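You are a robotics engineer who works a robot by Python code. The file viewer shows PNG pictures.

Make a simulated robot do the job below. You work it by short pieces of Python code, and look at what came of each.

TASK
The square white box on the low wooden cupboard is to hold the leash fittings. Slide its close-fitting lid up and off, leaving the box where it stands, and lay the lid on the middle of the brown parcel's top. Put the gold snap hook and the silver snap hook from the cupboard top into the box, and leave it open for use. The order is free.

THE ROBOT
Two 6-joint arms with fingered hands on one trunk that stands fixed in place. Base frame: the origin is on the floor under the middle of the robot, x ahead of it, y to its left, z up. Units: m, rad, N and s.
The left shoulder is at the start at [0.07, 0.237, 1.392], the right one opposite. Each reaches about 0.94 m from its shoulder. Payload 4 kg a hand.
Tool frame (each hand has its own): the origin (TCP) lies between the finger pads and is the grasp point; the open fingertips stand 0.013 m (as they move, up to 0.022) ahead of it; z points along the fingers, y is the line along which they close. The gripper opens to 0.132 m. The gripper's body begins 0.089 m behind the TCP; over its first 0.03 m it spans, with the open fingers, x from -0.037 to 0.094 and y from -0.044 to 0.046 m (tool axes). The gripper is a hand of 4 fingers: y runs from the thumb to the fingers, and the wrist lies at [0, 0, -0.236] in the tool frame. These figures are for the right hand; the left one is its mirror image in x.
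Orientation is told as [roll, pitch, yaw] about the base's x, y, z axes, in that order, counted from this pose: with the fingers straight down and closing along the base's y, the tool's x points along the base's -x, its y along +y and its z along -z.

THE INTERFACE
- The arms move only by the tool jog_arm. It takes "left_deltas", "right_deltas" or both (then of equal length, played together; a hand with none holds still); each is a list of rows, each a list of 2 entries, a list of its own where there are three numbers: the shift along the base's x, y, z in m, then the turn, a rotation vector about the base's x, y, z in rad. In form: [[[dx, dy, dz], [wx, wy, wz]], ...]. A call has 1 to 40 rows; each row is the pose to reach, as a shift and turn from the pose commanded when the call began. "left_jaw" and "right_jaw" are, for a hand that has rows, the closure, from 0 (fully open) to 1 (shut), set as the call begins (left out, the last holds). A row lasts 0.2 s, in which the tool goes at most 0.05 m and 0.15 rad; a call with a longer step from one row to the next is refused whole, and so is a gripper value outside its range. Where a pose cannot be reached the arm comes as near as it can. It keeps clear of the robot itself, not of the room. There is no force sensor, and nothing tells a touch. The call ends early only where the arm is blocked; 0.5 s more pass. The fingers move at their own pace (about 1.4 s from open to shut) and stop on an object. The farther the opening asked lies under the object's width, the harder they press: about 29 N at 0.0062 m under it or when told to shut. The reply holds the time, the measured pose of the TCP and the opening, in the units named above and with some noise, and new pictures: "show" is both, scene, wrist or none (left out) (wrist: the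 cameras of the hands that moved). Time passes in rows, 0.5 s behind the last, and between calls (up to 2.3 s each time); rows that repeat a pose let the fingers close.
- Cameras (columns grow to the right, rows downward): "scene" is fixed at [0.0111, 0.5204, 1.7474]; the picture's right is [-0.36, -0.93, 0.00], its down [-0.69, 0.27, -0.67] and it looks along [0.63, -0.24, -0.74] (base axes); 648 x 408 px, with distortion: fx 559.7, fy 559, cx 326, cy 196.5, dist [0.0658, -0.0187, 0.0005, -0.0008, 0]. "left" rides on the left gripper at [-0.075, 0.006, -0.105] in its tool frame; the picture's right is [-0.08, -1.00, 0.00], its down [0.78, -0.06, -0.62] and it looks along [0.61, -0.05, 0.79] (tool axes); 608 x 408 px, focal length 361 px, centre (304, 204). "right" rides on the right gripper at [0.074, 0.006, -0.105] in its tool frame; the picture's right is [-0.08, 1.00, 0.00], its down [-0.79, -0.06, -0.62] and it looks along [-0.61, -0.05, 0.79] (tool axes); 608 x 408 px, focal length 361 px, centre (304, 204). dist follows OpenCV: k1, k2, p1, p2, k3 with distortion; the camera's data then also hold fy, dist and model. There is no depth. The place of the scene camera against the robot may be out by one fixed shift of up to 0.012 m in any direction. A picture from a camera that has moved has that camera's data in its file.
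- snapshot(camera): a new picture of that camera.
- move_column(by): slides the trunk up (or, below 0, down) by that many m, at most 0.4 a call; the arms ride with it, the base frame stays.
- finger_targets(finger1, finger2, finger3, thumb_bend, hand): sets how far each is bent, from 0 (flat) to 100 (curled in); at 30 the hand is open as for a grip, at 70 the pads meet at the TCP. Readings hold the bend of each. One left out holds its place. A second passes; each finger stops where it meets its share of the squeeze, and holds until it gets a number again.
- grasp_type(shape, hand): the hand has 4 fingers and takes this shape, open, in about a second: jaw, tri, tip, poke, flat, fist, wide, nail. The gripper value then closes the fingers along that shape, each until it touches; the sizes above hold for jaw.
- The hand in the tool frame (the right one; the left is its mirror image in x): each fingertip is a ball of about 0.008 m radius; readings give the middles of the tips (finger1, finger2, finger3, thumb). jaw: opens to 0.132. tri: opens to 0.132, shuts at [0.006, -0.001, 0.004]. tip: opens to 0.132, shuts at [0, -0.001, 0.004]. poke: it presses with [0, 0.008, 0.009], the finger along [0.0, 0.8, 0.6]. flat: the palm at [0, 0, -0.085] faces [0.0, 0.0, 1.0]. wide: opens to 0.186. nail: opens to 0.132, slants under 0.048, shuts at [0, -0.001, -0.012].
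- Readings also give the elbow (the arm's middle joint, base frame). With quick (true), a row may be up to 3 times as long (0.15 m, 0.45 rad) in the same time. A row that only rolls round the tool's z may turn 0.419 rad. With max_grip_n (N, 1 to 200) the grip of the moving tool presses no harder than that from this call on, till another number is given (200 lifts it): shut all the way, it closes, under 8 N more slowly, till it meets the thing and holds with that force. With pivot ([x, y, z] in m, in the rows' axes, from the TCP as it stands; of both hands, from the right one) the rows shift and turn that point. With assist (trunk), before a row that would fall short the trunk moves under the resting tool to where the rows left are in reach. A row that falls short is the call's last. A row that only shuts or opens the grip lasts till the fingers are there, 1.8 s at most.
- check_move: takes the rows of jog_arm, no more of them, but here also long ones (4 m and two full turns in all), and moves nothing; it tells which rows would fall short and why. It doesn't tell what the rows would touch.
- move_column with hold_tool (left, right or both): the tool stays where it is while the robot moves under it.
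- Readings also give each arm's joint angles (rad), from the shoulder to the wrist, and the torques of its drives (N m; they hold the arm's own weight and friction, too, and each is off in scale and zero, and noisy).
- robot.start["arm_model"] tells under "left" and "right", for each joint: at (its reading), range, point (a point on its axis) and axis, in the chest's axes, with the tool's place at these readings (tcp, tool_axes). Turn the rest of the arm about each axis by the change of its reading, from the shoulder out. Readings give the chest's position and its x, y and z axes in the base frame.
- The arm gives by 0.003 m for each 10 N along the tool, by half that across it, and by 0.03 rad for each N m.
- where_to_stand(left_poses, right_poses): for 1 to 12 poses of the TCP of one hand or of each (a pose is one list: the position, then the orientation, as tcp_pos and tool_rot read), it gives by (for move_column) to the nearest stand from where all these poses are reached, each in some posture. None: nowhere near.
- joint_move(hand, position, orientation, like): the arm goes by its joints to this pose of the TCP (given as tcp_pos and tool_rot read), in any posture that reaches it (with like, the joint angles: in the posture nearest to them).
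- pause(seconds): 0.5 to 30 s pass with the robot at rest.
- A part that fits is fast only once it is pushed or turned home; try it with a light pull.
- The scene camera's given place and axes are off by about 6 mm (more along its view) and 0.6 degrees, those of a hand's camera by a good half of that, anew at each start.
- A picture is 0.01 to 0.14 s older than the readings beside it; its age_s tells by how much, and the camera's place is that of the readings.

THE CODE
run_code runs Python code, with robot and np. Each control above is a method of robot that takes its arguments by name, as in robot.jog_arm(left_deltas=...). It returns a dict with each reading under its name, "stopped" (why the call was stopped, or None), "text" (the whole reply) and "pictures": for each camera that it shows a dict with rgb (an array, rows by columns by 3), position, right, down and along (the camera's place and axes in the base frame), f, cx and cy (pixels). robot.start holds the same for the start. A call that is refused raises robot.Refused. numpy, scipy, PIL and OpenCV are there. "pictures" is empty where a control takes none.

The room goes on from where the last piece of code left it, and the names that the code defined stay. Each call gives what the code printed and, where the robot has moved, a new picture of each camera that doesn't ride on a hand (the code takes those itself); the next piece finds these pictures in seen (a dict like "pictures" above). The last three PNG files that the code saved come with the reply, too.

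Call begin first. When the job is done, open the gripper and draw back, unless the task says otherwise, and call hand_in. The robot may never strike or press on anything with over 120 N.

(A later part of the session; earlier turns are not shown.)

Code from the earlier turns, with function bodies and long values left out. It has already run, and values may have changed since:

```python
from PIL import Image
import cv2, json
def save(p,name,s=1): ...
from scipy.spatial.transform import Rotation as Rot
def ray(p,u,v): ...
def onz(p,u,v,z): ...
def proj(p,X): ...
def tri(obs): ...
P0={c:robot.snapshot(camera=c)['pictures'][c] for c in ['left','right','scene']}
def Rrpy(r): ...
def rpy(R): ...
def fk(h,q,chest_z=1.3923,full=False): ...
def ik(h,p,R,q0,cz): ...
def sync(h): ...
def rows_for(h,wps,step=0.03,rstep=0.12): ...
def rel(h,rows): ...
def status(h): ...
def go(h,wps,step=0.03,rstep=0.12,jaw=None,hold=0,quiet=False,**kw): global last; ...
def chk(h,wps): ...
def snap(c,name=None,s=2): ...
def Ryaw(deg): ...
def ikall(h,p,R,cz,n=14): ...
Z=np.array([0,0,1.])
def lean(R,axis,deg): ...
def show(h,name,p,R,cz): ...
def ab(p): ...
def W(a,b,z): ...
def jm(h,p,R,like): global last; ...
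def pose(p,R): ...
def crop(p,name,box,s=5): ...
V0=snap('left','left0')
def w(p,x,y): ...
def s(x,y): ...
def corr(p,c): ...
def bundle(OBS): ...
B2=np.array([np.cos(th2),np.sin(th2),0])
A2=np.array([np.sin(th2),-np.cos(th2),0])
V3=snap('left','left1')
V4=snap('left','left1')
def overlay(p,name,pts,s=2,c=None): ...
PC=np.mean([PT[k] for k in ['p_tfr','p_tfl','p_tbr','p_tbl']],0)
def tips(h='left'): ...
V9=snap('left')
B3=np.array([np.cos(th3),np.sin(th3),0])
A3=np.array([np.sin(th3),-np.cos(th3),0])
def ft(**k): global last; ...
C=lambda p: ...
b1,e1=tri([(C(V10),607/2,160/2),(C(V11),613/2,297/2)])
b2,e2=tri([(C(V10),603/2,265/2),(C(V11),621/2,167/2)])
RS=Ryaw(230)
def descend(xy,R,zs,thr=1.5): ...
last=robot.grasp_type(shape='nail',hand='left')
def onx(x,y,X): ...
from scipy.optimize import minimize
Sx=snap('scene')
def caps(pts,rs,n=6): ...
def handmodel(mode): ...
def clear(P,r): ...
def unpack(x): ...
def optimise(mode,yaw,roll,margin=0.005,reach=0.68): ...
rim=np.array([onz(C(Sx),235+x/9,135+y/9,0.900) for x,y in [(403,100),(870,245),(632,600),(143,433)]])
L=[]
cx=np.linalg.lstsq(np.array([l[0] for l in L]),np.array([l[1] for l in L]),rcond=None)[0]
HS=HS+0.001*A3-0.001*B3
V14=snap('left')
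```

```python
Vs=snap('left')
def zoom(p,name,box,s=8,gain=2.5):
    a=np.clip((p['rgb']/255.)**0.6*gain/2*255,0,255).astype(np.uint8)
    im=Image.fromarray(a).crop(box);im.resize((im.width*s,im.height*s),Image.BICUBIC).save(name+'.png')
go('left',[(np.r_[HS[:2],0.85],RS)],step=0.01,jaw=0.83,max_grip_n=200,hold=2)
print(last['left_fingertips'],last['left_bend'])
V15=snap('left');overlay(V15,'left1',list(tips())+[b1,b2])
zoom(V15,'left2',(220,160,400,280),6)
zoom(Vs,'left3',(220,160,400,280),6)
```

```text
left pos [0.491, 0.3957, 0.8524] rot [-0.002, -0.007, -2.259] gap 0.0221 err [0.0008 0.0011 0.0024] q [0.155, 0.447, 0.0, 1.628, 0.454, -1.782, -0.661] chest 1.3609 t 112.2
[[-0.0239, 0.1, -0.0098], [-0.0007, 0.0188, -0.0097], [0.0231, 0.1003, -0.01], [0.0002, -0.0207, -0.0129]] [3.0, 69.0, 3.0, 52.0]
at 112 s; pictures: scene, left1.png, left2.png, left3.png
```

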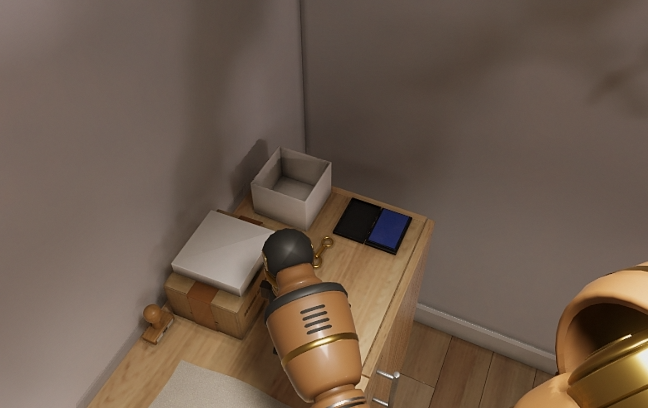

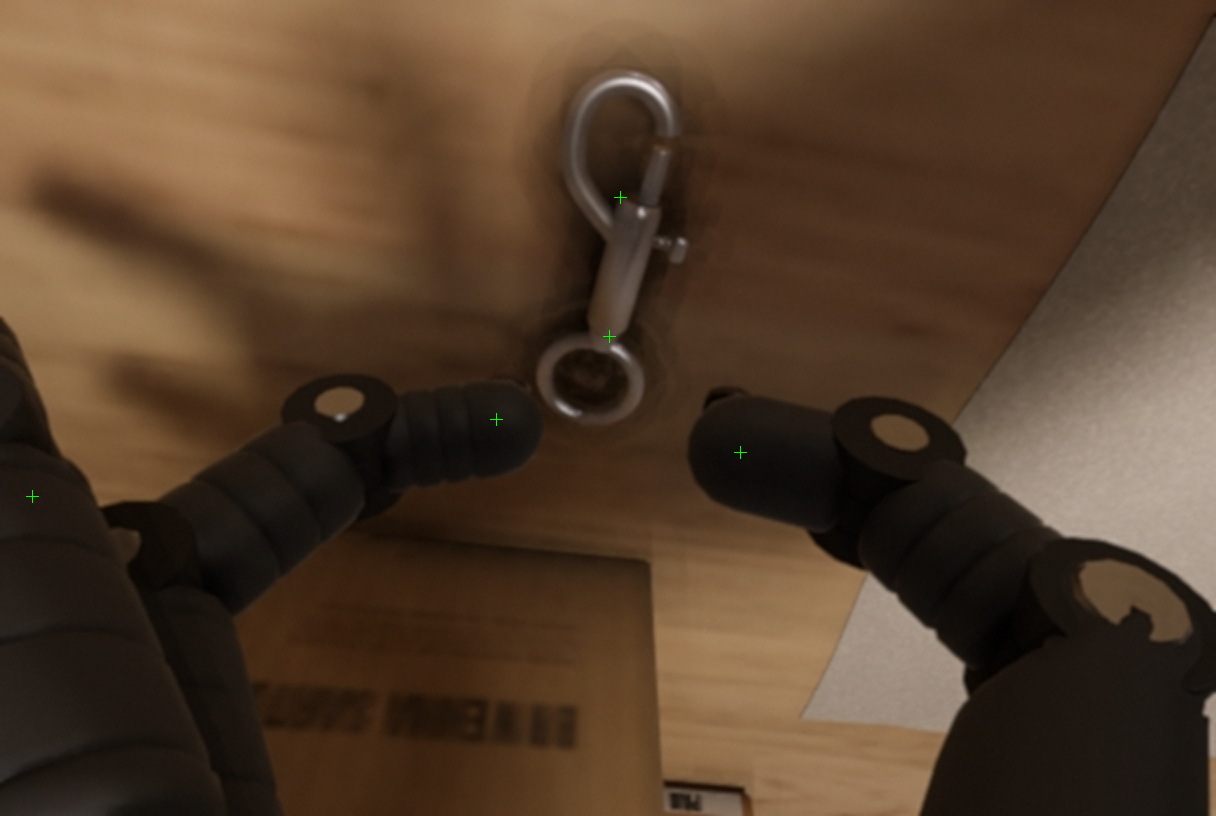

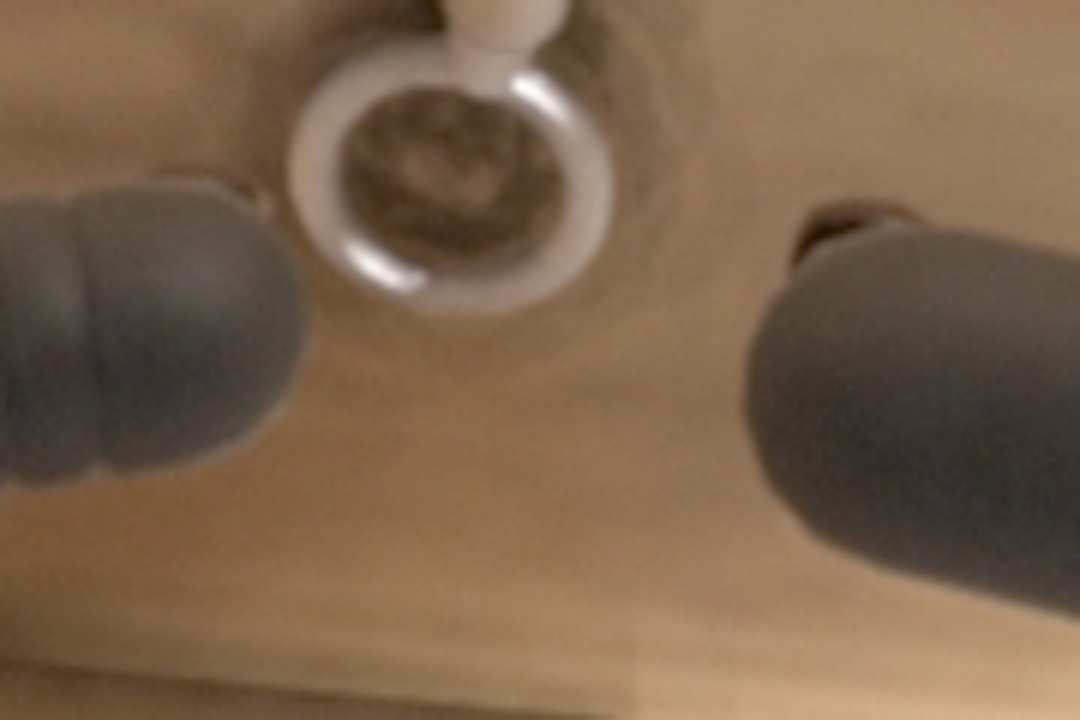

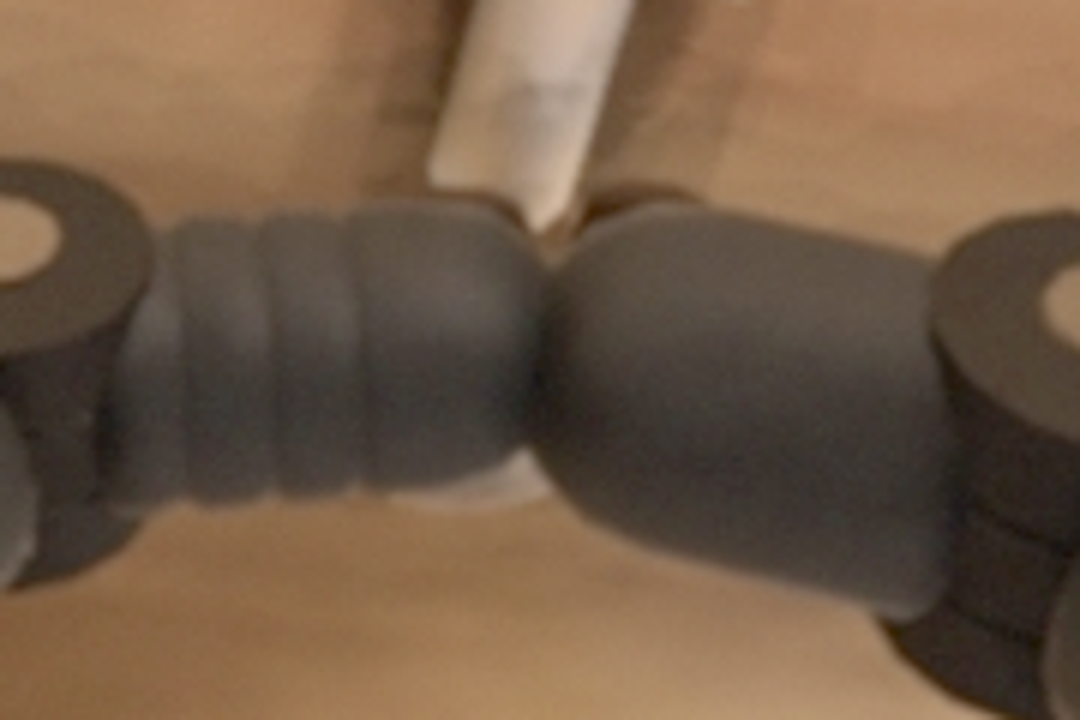

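```python
c1=onz(C(V15),606/2,333/2,0.8055);c2=onz(C(V15),640/2,210/2,0.8055)
az=np.degrees(np.arctan2(*(c1-c2)[[1,0]]));print(ab(c1),ab(c2),az)
def rolled(yaw,deg):   # raises the finger side
    R=Ryaw(yaw);R2=R@Rot.from_rotvec([np.radians(deg),0,0]).as_matrix()
    if R2[2,1]*deg<0: R2=R@Rot.from_rotvec([-np.radians(deg),0,0]).as_matrix()
    return R2
PIN=np.array([0,-0.001,-0.0115])
RS=rolled(az+180,3);print(RS[:,1])
HS=(c1+c2)/2;HS[2]=0
T=HS-RS@PIN
go('left',[(np.r_[T[:2],0.812],RS)],step=0.01,hold=1)
V16=snap('left');overlay(V16,'left1',list(tips())+[c1,c2])
```

```text
[0.0433 0.6451 0.8055] [0.0426 0.6137 0.8055] 41.65720608827584
[ 0.6638 -0.7461  0.0523]
left pos [0.4916, 0.3976, 0.8136] rot [0.048, -0.006, -2.411] gap 0.0226 err [0.0009 0.001  0.0016] q [0.124, 0.443, 0.0, 1.546, 0.482, -1.642, -0.846] chest 1.3609 t 113.5
at 114 s; pictures: scene, left1.png
```

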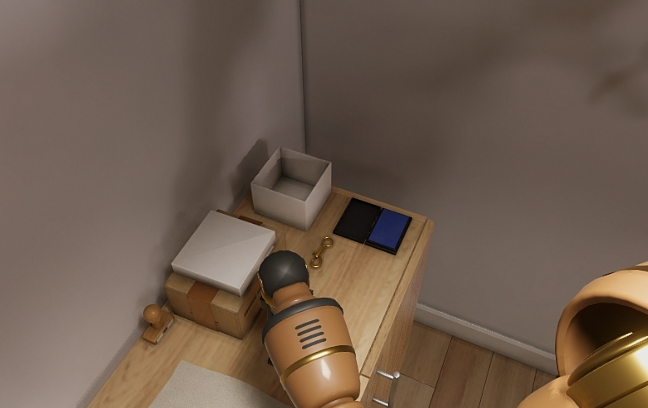

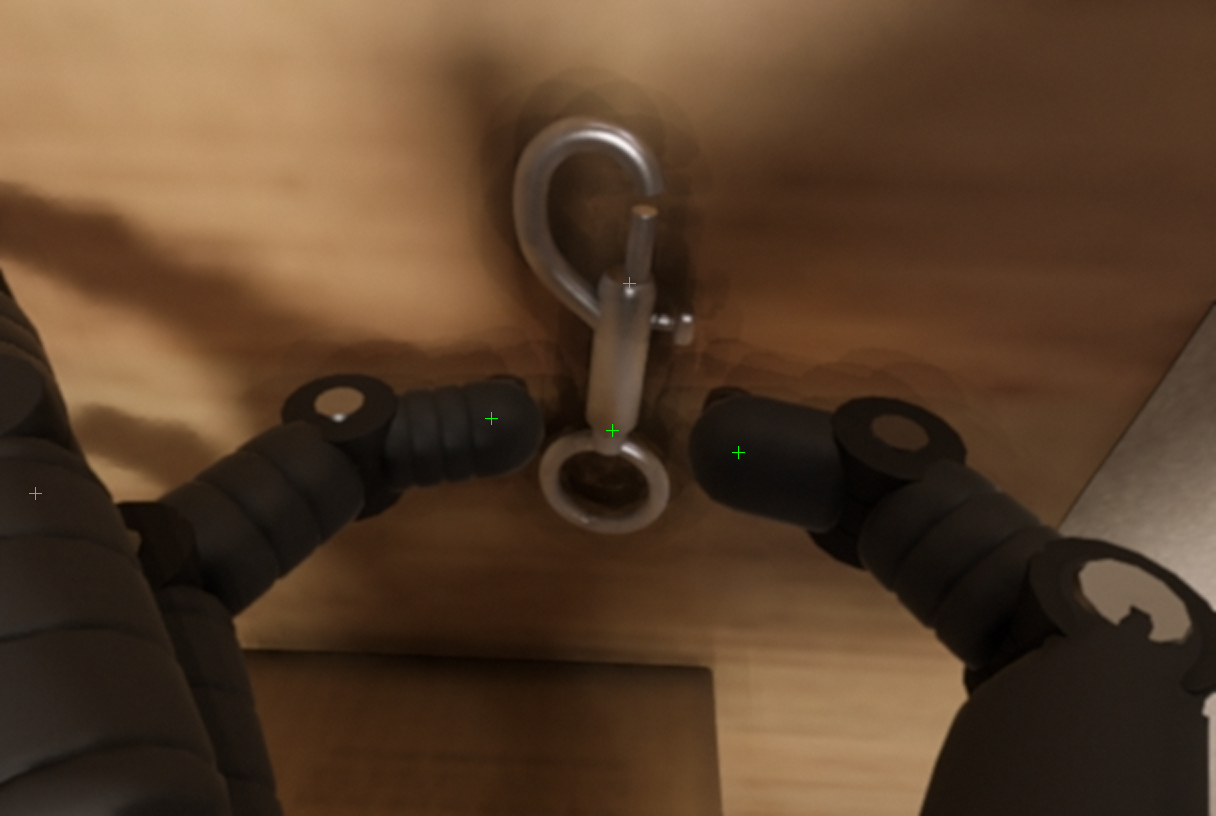

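```python
def rd(tag=''):
    f=last['left_fingertips'];print(tag,'z',last['left_tcp_pos'][2],'rot',last['left_tool_rot'],'gap',last['left_finger_gap'],'f2',f[1],'th',f[3],'f1z',f[0][2],last['left_bend'],np.array(last['left_joint torques'])[[0,1,3]])
go('left',[(np.r_[T[:2],0.80],RS),(np.r_[T[:2],0.7925],RS)],step=0.004,quiet=True);rd('down')
go('left',[(None,None)],jaw=1.0,hold=3,max_grip_n=5,quiet=True);rd('shut')
ims=[snap('left')]
for z in [0.797,0.801,0.806]:
    go('left',[(np.r_[T[:2],z],RS)],step=0.005,quiet=True);rd(z);ims.append(snap('left'))
def mont(ims,name,box=(220,40,400,310),s=3):
    a=np.hstack([np.clip((p['rgb'][box[1]:box[3],box[0]:box[2]]/255.)**0.6*1.25*255,0,255).astype(np.uint8) for p in ims])
    Image.fromarray(a).resize((a.shape[1]*s,a.shape[0]*s),Image.BICUBIC).save(name+'.png')
mont(ims,'left1',s=2)
```

```text
down z 0.797 rot [0.047, -0.001, -2.41] gap 0.0233 f2 [0.0001, 0.0185, -0.0112] th [-0.0004, -0.0208, -0.0139] f1z -0.0091 [3.0, 69.0, 3.0, 52.0] [9.44 6.07 6.52]
shut z 0.7967 rot [0.047, -0.001, -2.41] gap 0.0064 f2 [0.0006, 0.009, -0.0111] th [-0.0005, -0.0147, -0.014] f1z -0.0077 [6.0, 74.0, 5.0, 91.0] [9.65 6.37 6.28]
0.797 z 0.7987 rot [0.052, -0.003, -2.41] gap 0.0046 f2 [0.0004, 0.0075, -0.01] th [0.0004, -0.014, -0.0131] f1z -0.0032 [13.0, 74.0, 11.0, 90.0] [9.85 8.51 7.17]
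0.801 z 0.8025 rot [0.052, -0.003, -2.41] gap 0.0039 f2 [0.0, 0.0078, -0.0104] th [0.0004, -0.014, -0.0131] f1z 0.0006 [20.0, 74.0, 15.0, 90.0] [10.86  7.66  7.23]
0.806 z 0.8077 rot [0.048, -0.004, -2.41] gap 0.0036 f2 [0.0, 0.0078, -0.0104] th [0.0004, -0.014, -0.0131] f1z 0.0004 [22.0, 74.0, 15.0, 90.0] [11.92  8.47  7.95]
at 118 s; pictures: scene, left1.png
```

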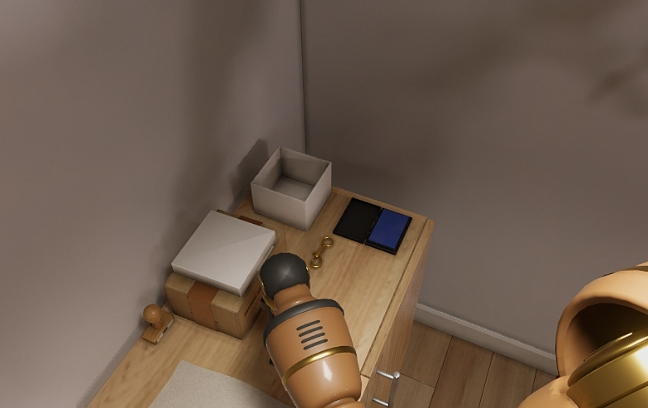

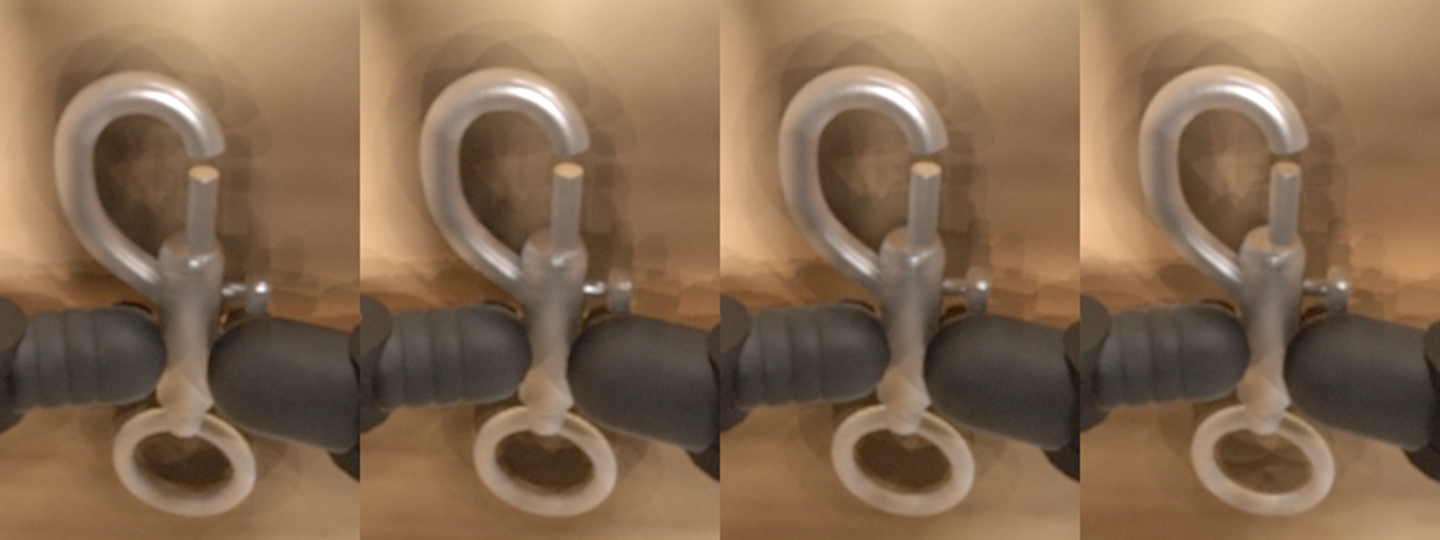

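```python
ims=[]
go('left',[(np.r_[T[:2],0.815],RS)],step=0.005,quiet=True);rd();ims.append(snap('left'))
for i in range(3):
    last=robot.pause(seconds=2);rd();ims.append(snap('left'))
print(last['left_fingertips'])
mont(ims,'left1',s=2);save(ims[-1],'left2.png',2)
```

```text
z 0.8165 rot [0.048, -0.004, -2.41] gap 0.0036 f2 [0.0, 0.0078, -0.0104] th [0.0004, -0.014, -0.0131] f1z 0.0004 [22.0, 74.0, 15.0, 90.0] [11.5   7.83  7.56]
 z 0.8163 rot [0.048, -0.004, -2.41] gap 0.0036 f2 [0.0, 0.0078, -0.0104] th [0.0004, -0.014, -0.0131] f1z 0.0004 [22.0, 74.0, 15.0, 90.0] [11.7   8.2   7.84]
 z 0.8163 rot [0.048, -0.004, -2.41] gap 0.0036 f2 [0.0, 0.0078, -0.0104] th [0.0004, -0.014, -0.0131] f1z 0.0004 [22.0, 74.0, 15.0, 90.0] [11.67  8.17  7.83]
 z 0.8163 rot [0.048, -0.004, -2.41] gap 0.0036 f2 [0.0, 0.0078, -0.0104] th [0.0004, -0.014, -0.0131] f1z 0.0004 [22.0, 74.0, 15.0, 90.0] [11.62  8.18  7.81]
[[-0.0228, 0.0832, 0.0004], [0.0, 0.0078, -0.0104], [0.0233, 0.0887, -0.0012], [0.0004, -0.014, -0.0131]]
at 125 s; pictures: scene, left1.png, left2.png
```

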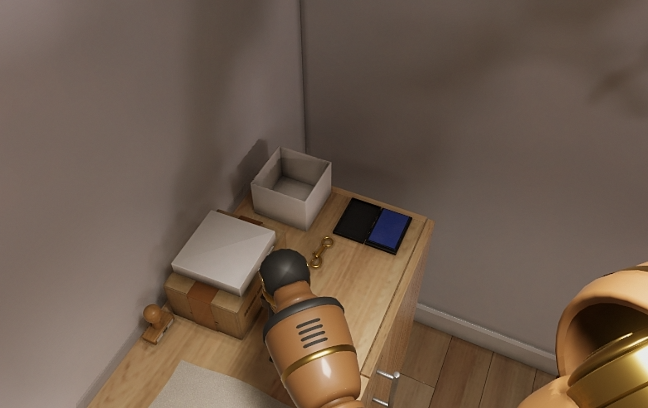

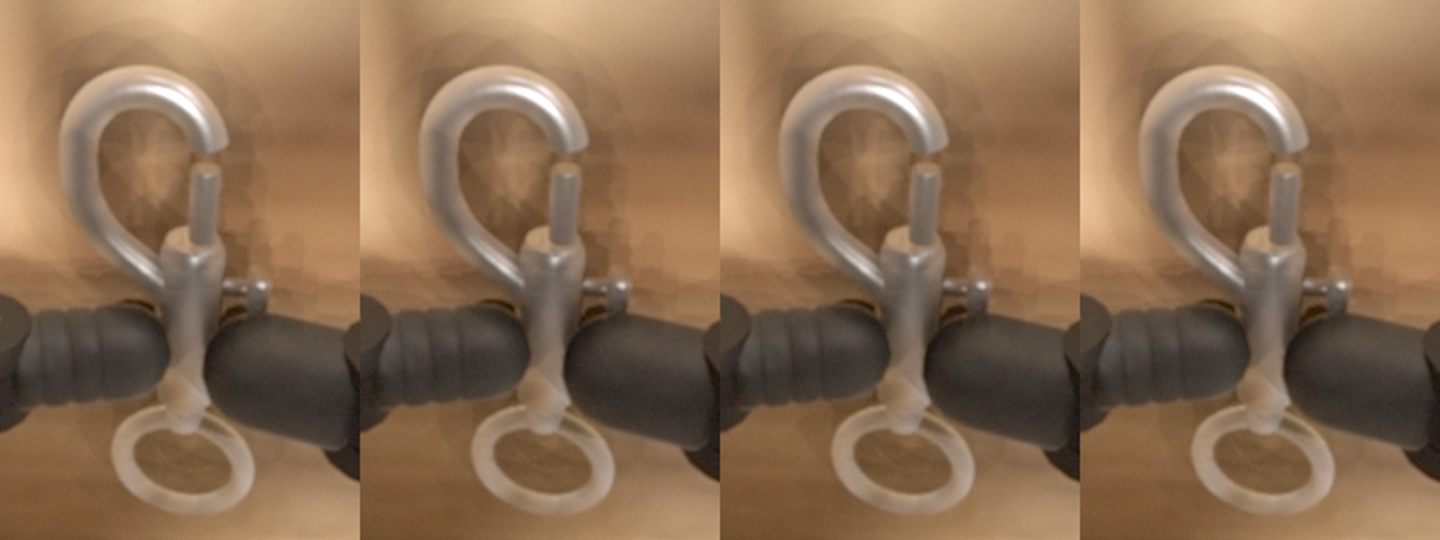

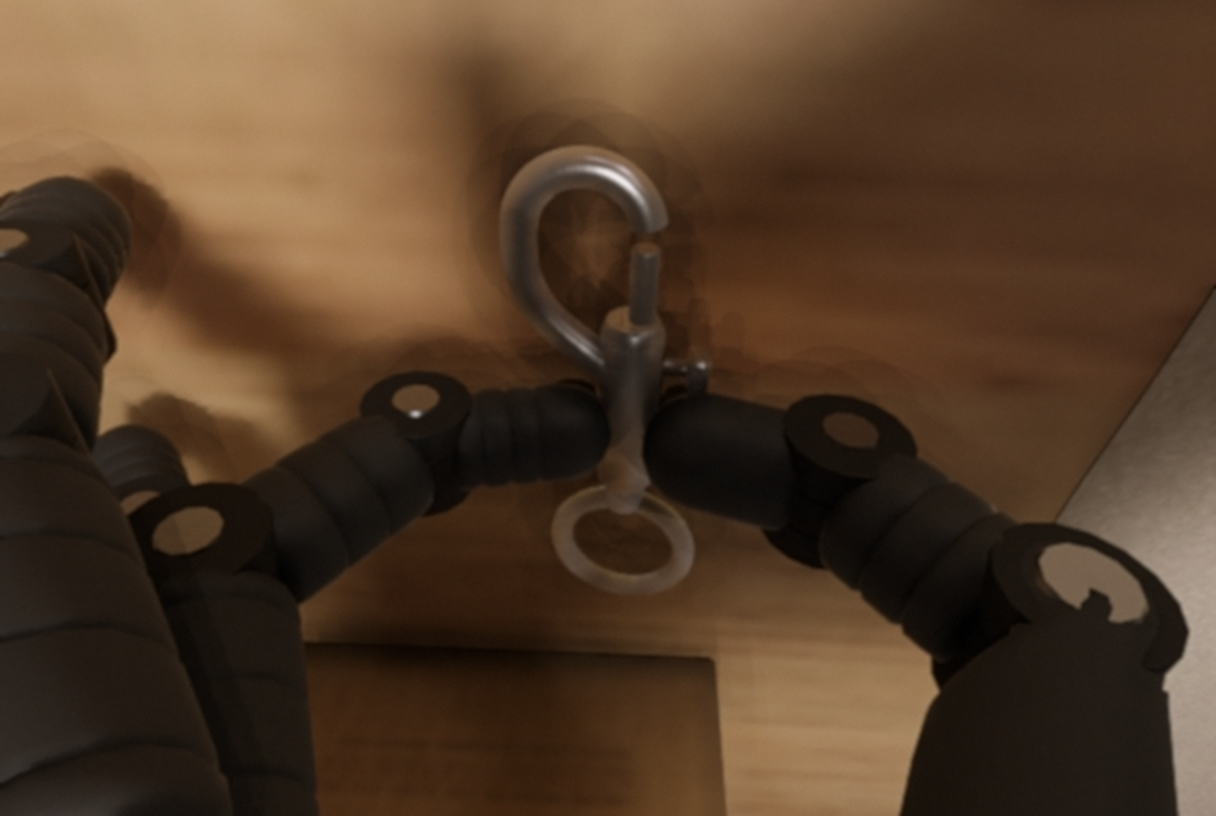

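```python
def handmodel(mode):
    o=[]
    for d in [-0.003,0.004]:
        o+=caps([(0,0.013+1.4*d,-0.011),(0,0.035+1.4*d,-0.017),(0,0.051+d,-0.044),(0,0.031,-0.088)],[.008,.009,.0105,.011])
        o+=caps([(0,-0.015-1.4*d,-0.012),(0,-0.036-1.4*d,-0.018),(0,-0.054-d,-0.049),(0,-0.028,-0.09)],[.010,.011,.0125,.014])
    for x,tp in zip([-0.023,0.023],mode):
        o+=caps([(x,0.1018,-0.0115),(x,0.063,-0.054),(x,0.031,-0.088)],[.009,.0105,.011],10)
        k=(0.1018-tp[0])/(0.1018-0.074)
        o+=caps([(x,tp[0],tp[1]),(x,0.086-k*0.016,-0.029+k*0.011),(x,0.063-k*0.006,-0.054+k*0.005),(x,0.031,-0.088)],[.009,.009,.0105,.011],6)
    for x in np.linspace(-0.023,0.023,4):
        for y in np.linspace(-0.031,0.031,5):
            for z in [-0.102,-0.114,-0.126]: o.append([x,y,z,0.015])
    o+=caps([(0,0,-0.14),(0,0,-0.24)],[.036,.04])
    o+=caps([(-0.03,0.006,-0.115),(-0.078,0.006,-0.108)],[.008,.019])
    o+=caps([(0.03,0,-0.115),(0.042,0,-0.115)],[.013,.013])
    return np.array(o,float)
HK=np.array([[-0.042,0.008,-0.006,.003],[-0.03,0.017,-0.006,.003],[-0.03,-0.002,-0.006,.003],[0,0,-0.006,.005],[0.03,0.013,-0.006,.003],[0.03,-0.014,-0.006,.003],[0.044,0,-0.006,.003]])
BC=np.r_[rim.mean(0)[:2],0];HW=0.0642;WT=0.0025;ZR=0.9005;ZF=0.803
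WP=np.r_[cx,0]
def clear(P,r):
    d=P-BC;a=np.abs(d@A2);b=np.abs(d@B2);m=np.maximum(a,b)
    out=np.hypot(np.maximum(a-HW,0),np.maximum(b-HW,0))
    h=np.where(m>HW,out,np.maximum(HW-WT-m,0))
    dw=np.hypot(h,np.maximum(P[:,2]-ZR,0))
    fl=P[:,2]-ZF
    wall=(WP-P)@B2-0.006
    dp=P-PC;pa=np.abs(dp@A2)-0.1;pb=np.abs(dp@B2)-0.078;par=np.sqrt(np.maximum(pa,0)**2+np.maximum(pb,0)**2+np.maximum(P[:,2]-0.93,0)**2)
    return np.minimum(np.minimum(dw,fl),np.minimum(wall,par))-r
def optimise(mode,yaw,roll,margin=0.005,reach=0.68):
    H=handmodel(mode);M=np.r_[H,HK]
    Ri=rolled(yaw,roll)
    def st(x):
        R=Rot.from_rotvec(x[3:]).as_matrix()@Ri;return x[:3]*0.1,R
    def con(x):
        p,R=st(x);P=p+M[:,:3]@R.T;wr=p-0.236*R[:,2]
        hk=P[len(H):]-BC
        return np.r_[(clear(P,M[:,3])-margin)*10,(reach-np.hypot(wr[0]-0.07,wr[1]-0.237))*10,(0.054-np.abs(hk@A2))*10,(0.054-np.abs(hk@B2))*10]
    f=lambda x:(st(x)[0]+st(x)[1]@[0,0,-0.006])[2]*10+0.01*(x[3:]@x[3:])
    x=np.r_[BC[:2]*10,9.5,0,0,0]
    for it in range(12):
        s_=minimize(f,x,constraints=dict(type='ineq',fun=con),method='SLSQP',bounds=[(v-d,v+d) for v,d in zip(x,[.08,.08,.08,.1,.1,.1])],options=dict(maxiter=30));x=s_.x
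    p,R=st(x);return p,R,con(x).min()/10
mode=((0.083,0.0004),(0.0885,-0.001))
RES={}
for yaw in [-135,-90,-45,0,180]:
    p,R,c=optimise(mode,yaw,25)
    hk=(p+HK[:,:3]@R.T)[:,2];RES[yaw]=(p,R)
    q,e=ik('left',p,R,[1,0,0,0.6,0,-1.4,0.8+np.radians(yaw if yaw<90 else yaw-360)+0.7],1.19)
    print(yaw,'com above floor %.3f low %.3f viol %.4f'%(hk[3]-ZF-0.005,hk.min()-ZF-0.003,c),'rpy',np.degrees(rpy(R)).round(),'z',R[:,2].round(2),'off',((p-BC)@A2).round(3),((p-BC)@B2).round(3),q.round(2),round(e,4))
```

```text
-135 com above floor 0.067 low 0.063 viol -0.0000 rpy [  42.   10. -148.] z [ 0.47 -0.5  -0.73] off 0.035 -0.011 [ 1.13  0.2   0.    0.46  0.75 -1.2  -1.38] 0.0
-90 com above floor 0.051 low 0.045 viol 0.0000 rpy [ 35.  -0. -90.] z [ 0.57 -0.   -0.82] off 0.018 0.018 [ 0.96  0.08  0.    0.8   0.09 -1.16 -0.07] 0.0
-45 com above floor 0.064 low 0.053 viol -0.0000 rpy [ 42.  -7. -64.] z [ 0.64  0.2  -0.74] off 0.001 0.03 [ 0.87  0.04  0.    0.96 -0.18 -1.13  0.49] 0.0
0 com above floor 0.051 low 0.038 viol -0.0000 rpy [ 27. -18. -12.] z [ 0.36  0.39 -0.85] off -0.018 0.022 [ 1.13 -0.02  0.    0.5  -0.43 -1.27  1.51] 0.0
180 com above floor 0.055 low 0.045 viol -0.0000 rpy [  27.   22. -169.] z [ 0.41 -0.39 -0.83] off 0.024 -0.016 [ 1.12  0.17  0.    0.49  0.56 -1.27 -1.69] 0.0
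at 125 s; pictures: none, as the robot has not moved
```

```python
pB,RB=RES[-90];H=handmodel(mode);M=np.r_[H,HK]
def cl(p,R,M=M): return clear(p+M[:,:3]@R.T,M[:,3]).min()
for ang in [0,10,20,30,40]:
    d=np.array([-np.sin(np.radians(ang)),0,np.cos(np.radians(ang))])
    print(ang,[round(cl(pB+t*d,RB),4) for t in np.arange(0,0.121,0.012)])
dIN=np.array([-np.sin(np.radians(20)),0,np.cos(np.radians(20))])
pre=pB+0.11*dIN;print(pB,pre)
wp1=[(np.r_[T[:2],0.85],RS),(W(0.16,0.61,0.90),rolled(-110,18)),(W(0.30,0.64,0.96),RB)]
q=np.array(last['left_joint angles'])
for p,R in rows_for('left',wp1,0.04,0.3):
    q,e=ik('left',p,R,q,1.361);print(ab(p),q.round(2),round(e,4),round(cl(p,R),3))
for p,R in [wp1[-1],(pre,RB),(pB,RB)]:
    q,e=ik('left',p,R,q,1.21);print(ab(p),q.round(2),round(e,4),round(cl(p,R),3),'elbow',ab(fk('left',q,1.21,True)[2][3]))
chk('left',wp1)
```

```text
0 [np.float64(0.005), np.float64(0.0085), np.float64(0.0085), np.float64(0.0085), np.float64(0.0129), np.float64(0.0208), np.float64(0.024), np.float64(0.024), np.float64(0.024), np.float64(0.024), np.float64(0.024)]
10 [np.float64(0.005), np.float64(0.01), np.float64(0.0107), np.float64(0.0094), np.float64(0.0094), np.float64(0.0148), np.float64(0.0235), np.float64(0.0325), np.float64(0.0358), np.float64(0.0373), np.float64(0.0387)]
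20 [np.float64(0.005), np.float64(0.0106), np.float64(0.0079), np.float64(0.0051), np.float64(0.0033), np.float64(0.0082), np.float64(0.0161), np.float64(0.0239), np.float64(0.0318), np.float64(0.04), np.float64(0.0494)]
30 [np.float64(0.005), np.float64(0.0092), np.float64(0.0051), np.float64(0.0011), np.float64(-0.0029), np.float64(0.0011), np.float64(0.0072), np.float64(0.0136), np.float64(0.0201), np.float64(0.0283), np.float64(0.0378)]
40 [np.float64(0.005), np.float64(0.0076), np.float64(0.0026), np.float64(-0.0027), np.float64(-0.008), np.float64(-0.0074), np.float64(-0.0025), np.float64(0.002), np.float64(0.0076), np.float64(0.0163), np.float64(0.0258)]
[0.8566 0.2864 0.854 ] [0.819  0.2864 0.9574]
[0.0445 0.6294 0.85  ] [ 0.13  0.48  0.    1.64  0.52 -1.72 -0.81] 0.0 0.042
[0.0734 0.6245 0.8625] [ 0.14  0.44  0.    1.68  0.52 -1.71 -0.66] 0.0 0.054
[0.1023 0.6197 0.875 ] [ 0.15  0.4   0.    1.72  0.49 -1.69 -0.52] 0.0 0.057
[0.1311 0.6148 0.8875] [ 0.16  0.35  0.    1.76  0.45 -1.67 -0.39] 0.0 0.053
[0.16 0.61 0.9 ] [ 0.17  0.28  0.    1.79  0.39 -1.64 -0.26] 0.0 0.054
[0.195  0.6175 0.915 ] [ 0.21  0.2   0.    1.78  0.29 -1.6  -0.2 ] 0.0 0.061
[0.23  0.625 0.93 ] [ 0.25  0.12  0.    1.76  0.18 -1.55 -0.14] 0.0 0.069
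[0.265  0.6325 0.945 ] [ 0.29  0.03  0.    1.73  0.07 -1.49 -0.08] 0.0 0.071
[0.3  0.64 0.96] [ 0.33 -0.05  0.    1.69 -0.05 -1.41 -0.01] 0.0 0.089
[0.3  0.64 0.96] [ 0.55 -0.06  0.    1.85 -0.06 -1.79 -0.02] 0.0 0.089 elbow [0.0374 0.3541 0.9226]
[0.3491 0.7943 0.9574] [ 0.91  0.1   0.    1.16  0.1  -1.46 -0.04] 0.0 0.042 elbow [0.0536 0.4555 1.0149]
[0.3747 0.8218 0.854 ] [ 0.96  0.08  0.    0.75  0.09 -1.11 -0.07] 0.0 0.005 elbow [0.0648 0.4589 1.0302]
every row is in reach
left fingertips at the last pose, as now bent (base frame): [[0.742, 0.195, 1.007], [0.674, 0.218, 0.973], [0.745, 0.241, 1.011], [0.654, 0.218, 0.963]]
at 125 s; pictures: scene
```

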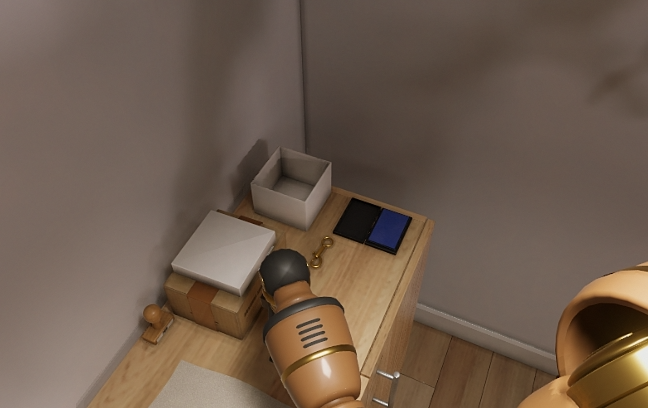

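```python
dIN=np.array([-np.sin(np.radians(10)),0,np.cos(np.radians(10))]);pre=pB+0.10*dIN
mid=W(0.15,0.61,0.84)
wp1=[(np.r_[T[:2],0.825],RS),(mid,RB)]
q=np.array(last['left_joint angles'])
for p,R in rows_for('left',wp1,0.04,0.3):
    q,e=ik('left',p,R,q,1.361);print(q.round(2),round(e,4),round(cl(p,R),3))
go('left',wp1,step=0.008,rstep=0.06);rd()
ims=[snap('left')]
last=robot.move_column(by=-0.14,hold_tool='left');sync('right');status('left');rd();print(last['left_elbow'])
ims.append(snap('left'));mont(ims,'left1',s=3)
```

```text
[ 0.12  0.45  0.    1.58  0.49 -1.66 -0.84] 0.0 0.017
[ 0.06  0.45  0.    1.66  0.52 -1.53 -0.6 ] 0.0 0.024
[ 0.    0.41  0.    1.73  0.48 -1.39 -0.37] 0.0 0.022
[-0.05  0.34  0.    1.79  0.37 -1.25 -0.15] 0.0 0.019
[-0.08  0.23  0.    1.82  0.2  -1.12  0.06] 0.0 0.017
left pos [0.5488, 0.3072, 0.8403] rot [0.607, -0.007, -1.577] gap 0.0036 err [0.0004 0.0009 0.0003] q [-0.086, 0.241, 0.0, 1.824, 0.213, -1.126, 0.063] chest 1.3598 t 129.3
 z 0.8403 rot [0.607, -0.007, -1.577] gap 0.0036 f2 [0.0, 0.0078, -0.0104] th [0.0004, -0.014, -0.0131] f1z 0.0004 [22.0, 74.0, 15.0, 90.0] [8.09 4.11 9.06]
left pos [0.5492, 0.3071, 0.8408] rot [0.608, -0.005, -1.577] gap 0.0036 err [0.0008 0.0008 0.0008] q [0.024, 0.354, 0.0, 2.115, 0.302, -1.504, 0.18] chest 1.2226 t 132.1
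 z 0.8408 rot [0.608, -0.005, -1.577] gap 0.0036 f2 [0.0, 0.0078, -0.0104] th [0.0004, -0.014, -0.0131] f1z 0.0004 [22.0, 74.0, 15.0, 90.0] [9.29 4.46 7.61]
[0.1087, 0.3585, 0.8843]
at 132 s; pictures: scene, left1.png
```

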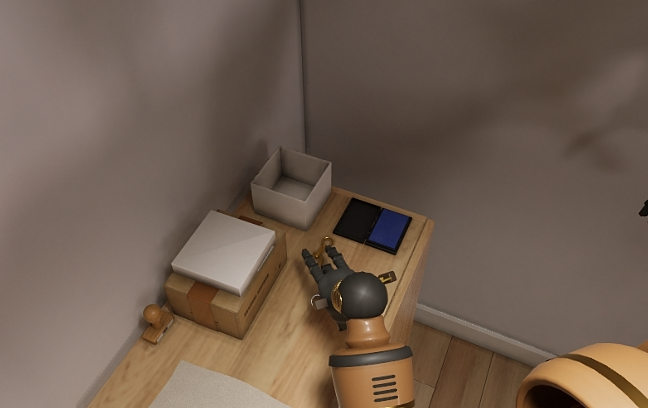

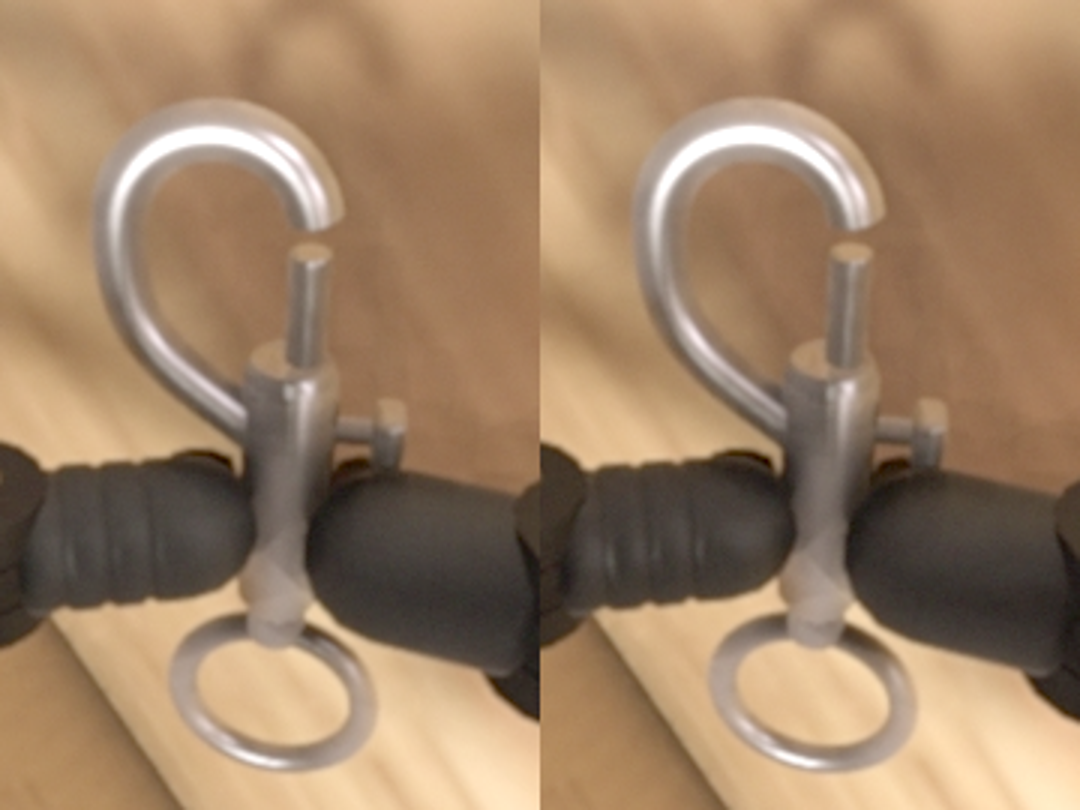

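```python
wp2=[(W(0.23,0.63,0.92),RB),(W(0.31,0.69,0.952),RB),(pre,RB)]
q=np.array(last['left_joint angles']);mc=1;me=0
for p,R in rows_for('left',wp2,0.02,0.3):
    q,e=ik('left',p,R,q,1.2226);mc=min(mc,cl(p,R));me=max(me,e)
print('clear',mc,'ikerr',me,q)
assert mc>0.015 and me<1e-3
go('left',wp2,step=0.012);rd()
RIM=[BC+sa*HW*A2+sb*HW*B2+ZR*Z for sa in (-1,1) for sb in (-1,1)]
V17=snap('left');overlay(V17,'left1',RIM+list(tips()))
Sy=snap('scene');crop(Sy,'scene2',(220,110,380,270),6)
```

```text
clear 0.030352426404615784 ikerr 5.705852746896228e-09 [ 0.9505  0.0905  0.      1.0219  0.0916 -1.3672 -0.0541]
left pos [0.84, 0.2872, 0.9518] rot [0.608, -0.005, -1.577] gap 0.0036 err [ 0.0008  0.0008 -0.0007] q [0.953, 0.093, 0.0, 1.023, 0.098, -1.37, -0.052] chest 1.2225 t 138.7
 z 0.9518 rot [0.608, -0.005, -1.577] gap 0.0036 f2 [0.0, 0.0078, -0.0104] th [0.0004, -0.014, -0.0131] f1z 0.0004 [22.0, 74.0, 15.0, 90.0] [24.51  0.1   9.13]
at 139 s; pictures: scene, left1.png, scene2.png
```

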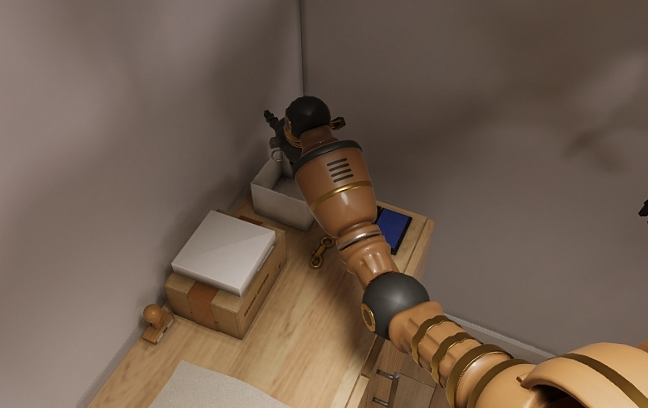

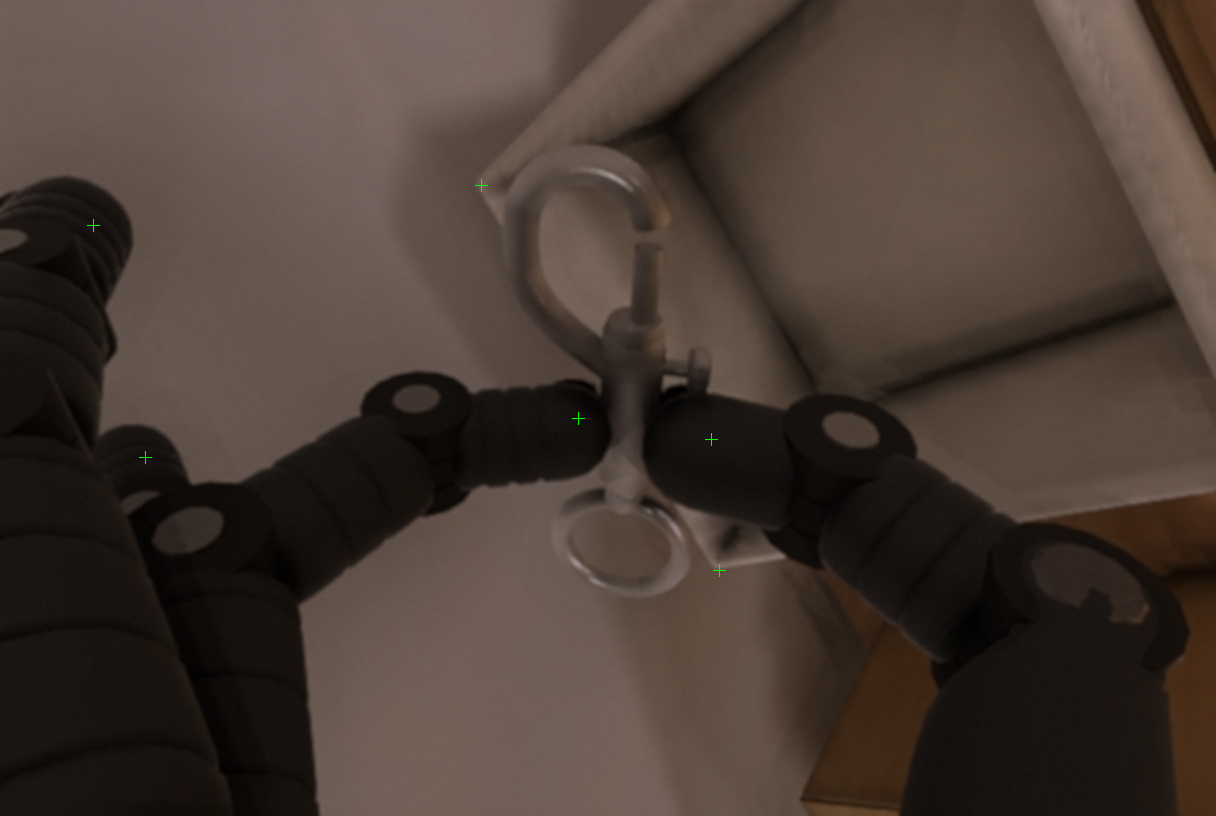

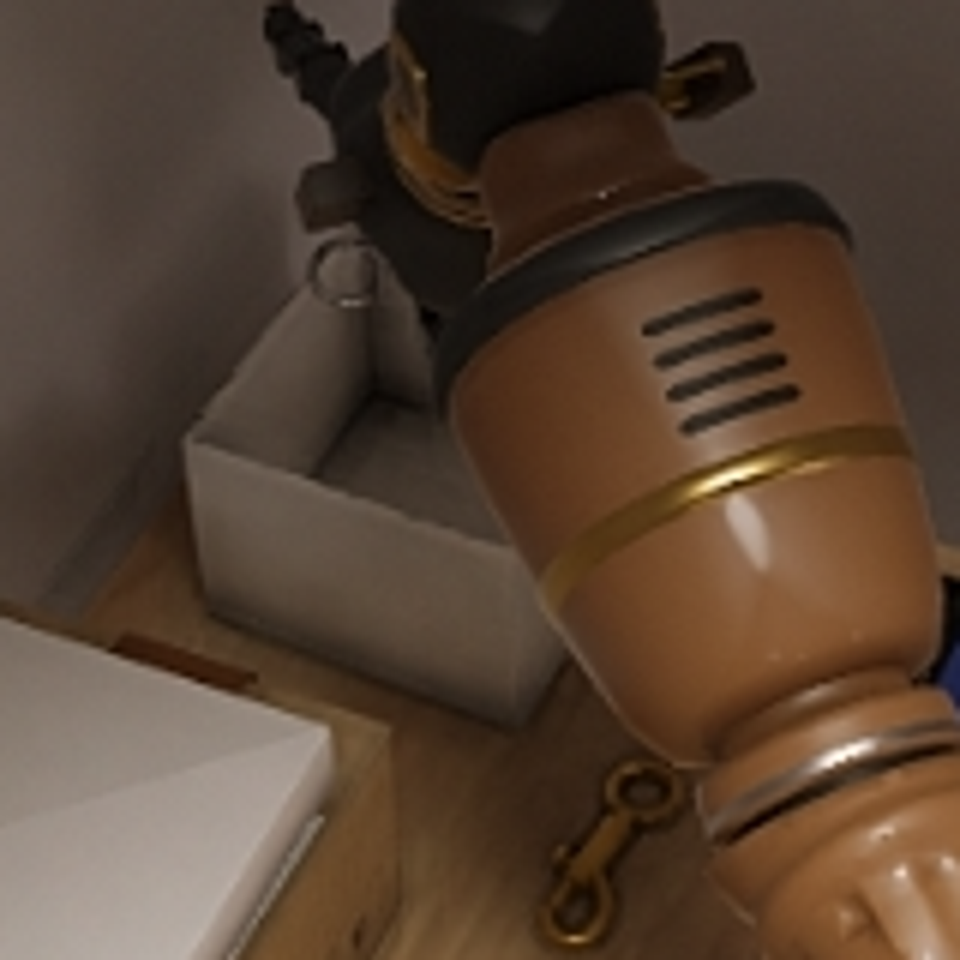

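```python
def boxshift(S,ref=None):
    ref=Sy if ref is None else ref
    a=cv2.cvtColor(ref['rgb'],cv2.COLOR_RGB2GRAY).astype(np.float32);b=cv2.cvtColor(S['rgb'],cv2.COLOR_RGB2GRAY).astype(np.float32)
    up=lambda im:cv2.resize(im,None,fx=5,fy=5,interpolation=cv2.INTER_CUBIC)
    g=lambda im:cv2.Laplacian(cv2.GaussianBlur(im,(0,0),4),cv2.CV_32F)
    t=g(up(a[170:222,240:272]))[25:-25,25:-25];m=cv2.matchTemplate(g(up(b[170:222,240:272])),t,cv2.TM_CCOEFF_NORMED)
    _,v,_,l=cv2.minMaxLoc(m);return (np.array(l)-25)/5,round(v,2)
for t in [0.05,0.025,0.012]:
    go('left',[(pB+t*dIN,RB)],step=0.006,quiet=True);rd(t)
    S=snap('scene');sh=boxshift(S);print('box shift px',sh)
    if np.abs(sh[0]).max()>0.7: break
V18=snap('left');overlay(V18,'left1',RIM+list(tips()))
crop(S,'scene2',(220,110,380,270),6)
```

```text
0.05 z 0.9051 rot [0.606, -0.005, -1.577] gap 0.0036 f2 [0.0, 0.0078, -0.0104] th [0.0004, -0.014, -0.0131] f1z 0.0004 [22.0, 74.0, 15.0, 90.0] [24.65  1.02  9.43]
box shift px (array([0., 0.]), 0.99)
0.025 z 0.8807 rot [0.606, -0.005, -1.577] gap 0.0036 f2 [0.0, 0.0078, -0.0104] th [0.0004, -0.014, -0.0131] f1z 0.0004 [22.0, 74.0, 15.0, 90.0] [25.02  0.91  9.36]
box shift px (array([0., 0.]), 0.98)
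0.012 z 0.8672 rot [0.608, -0.005, -1.577] gap 0.0036 f2 [0.0, 0.0078, -0.0104] th [0.0004, -0.014, -0.0131] f1z 0.0004 [22.0, 74.0, 15.0, 90.0] [25.61  0.12  9.18]
box shift px (array([0., 0.]), 0.98)
at 143 s; pictures: scene, left1.png, scene2.png
```

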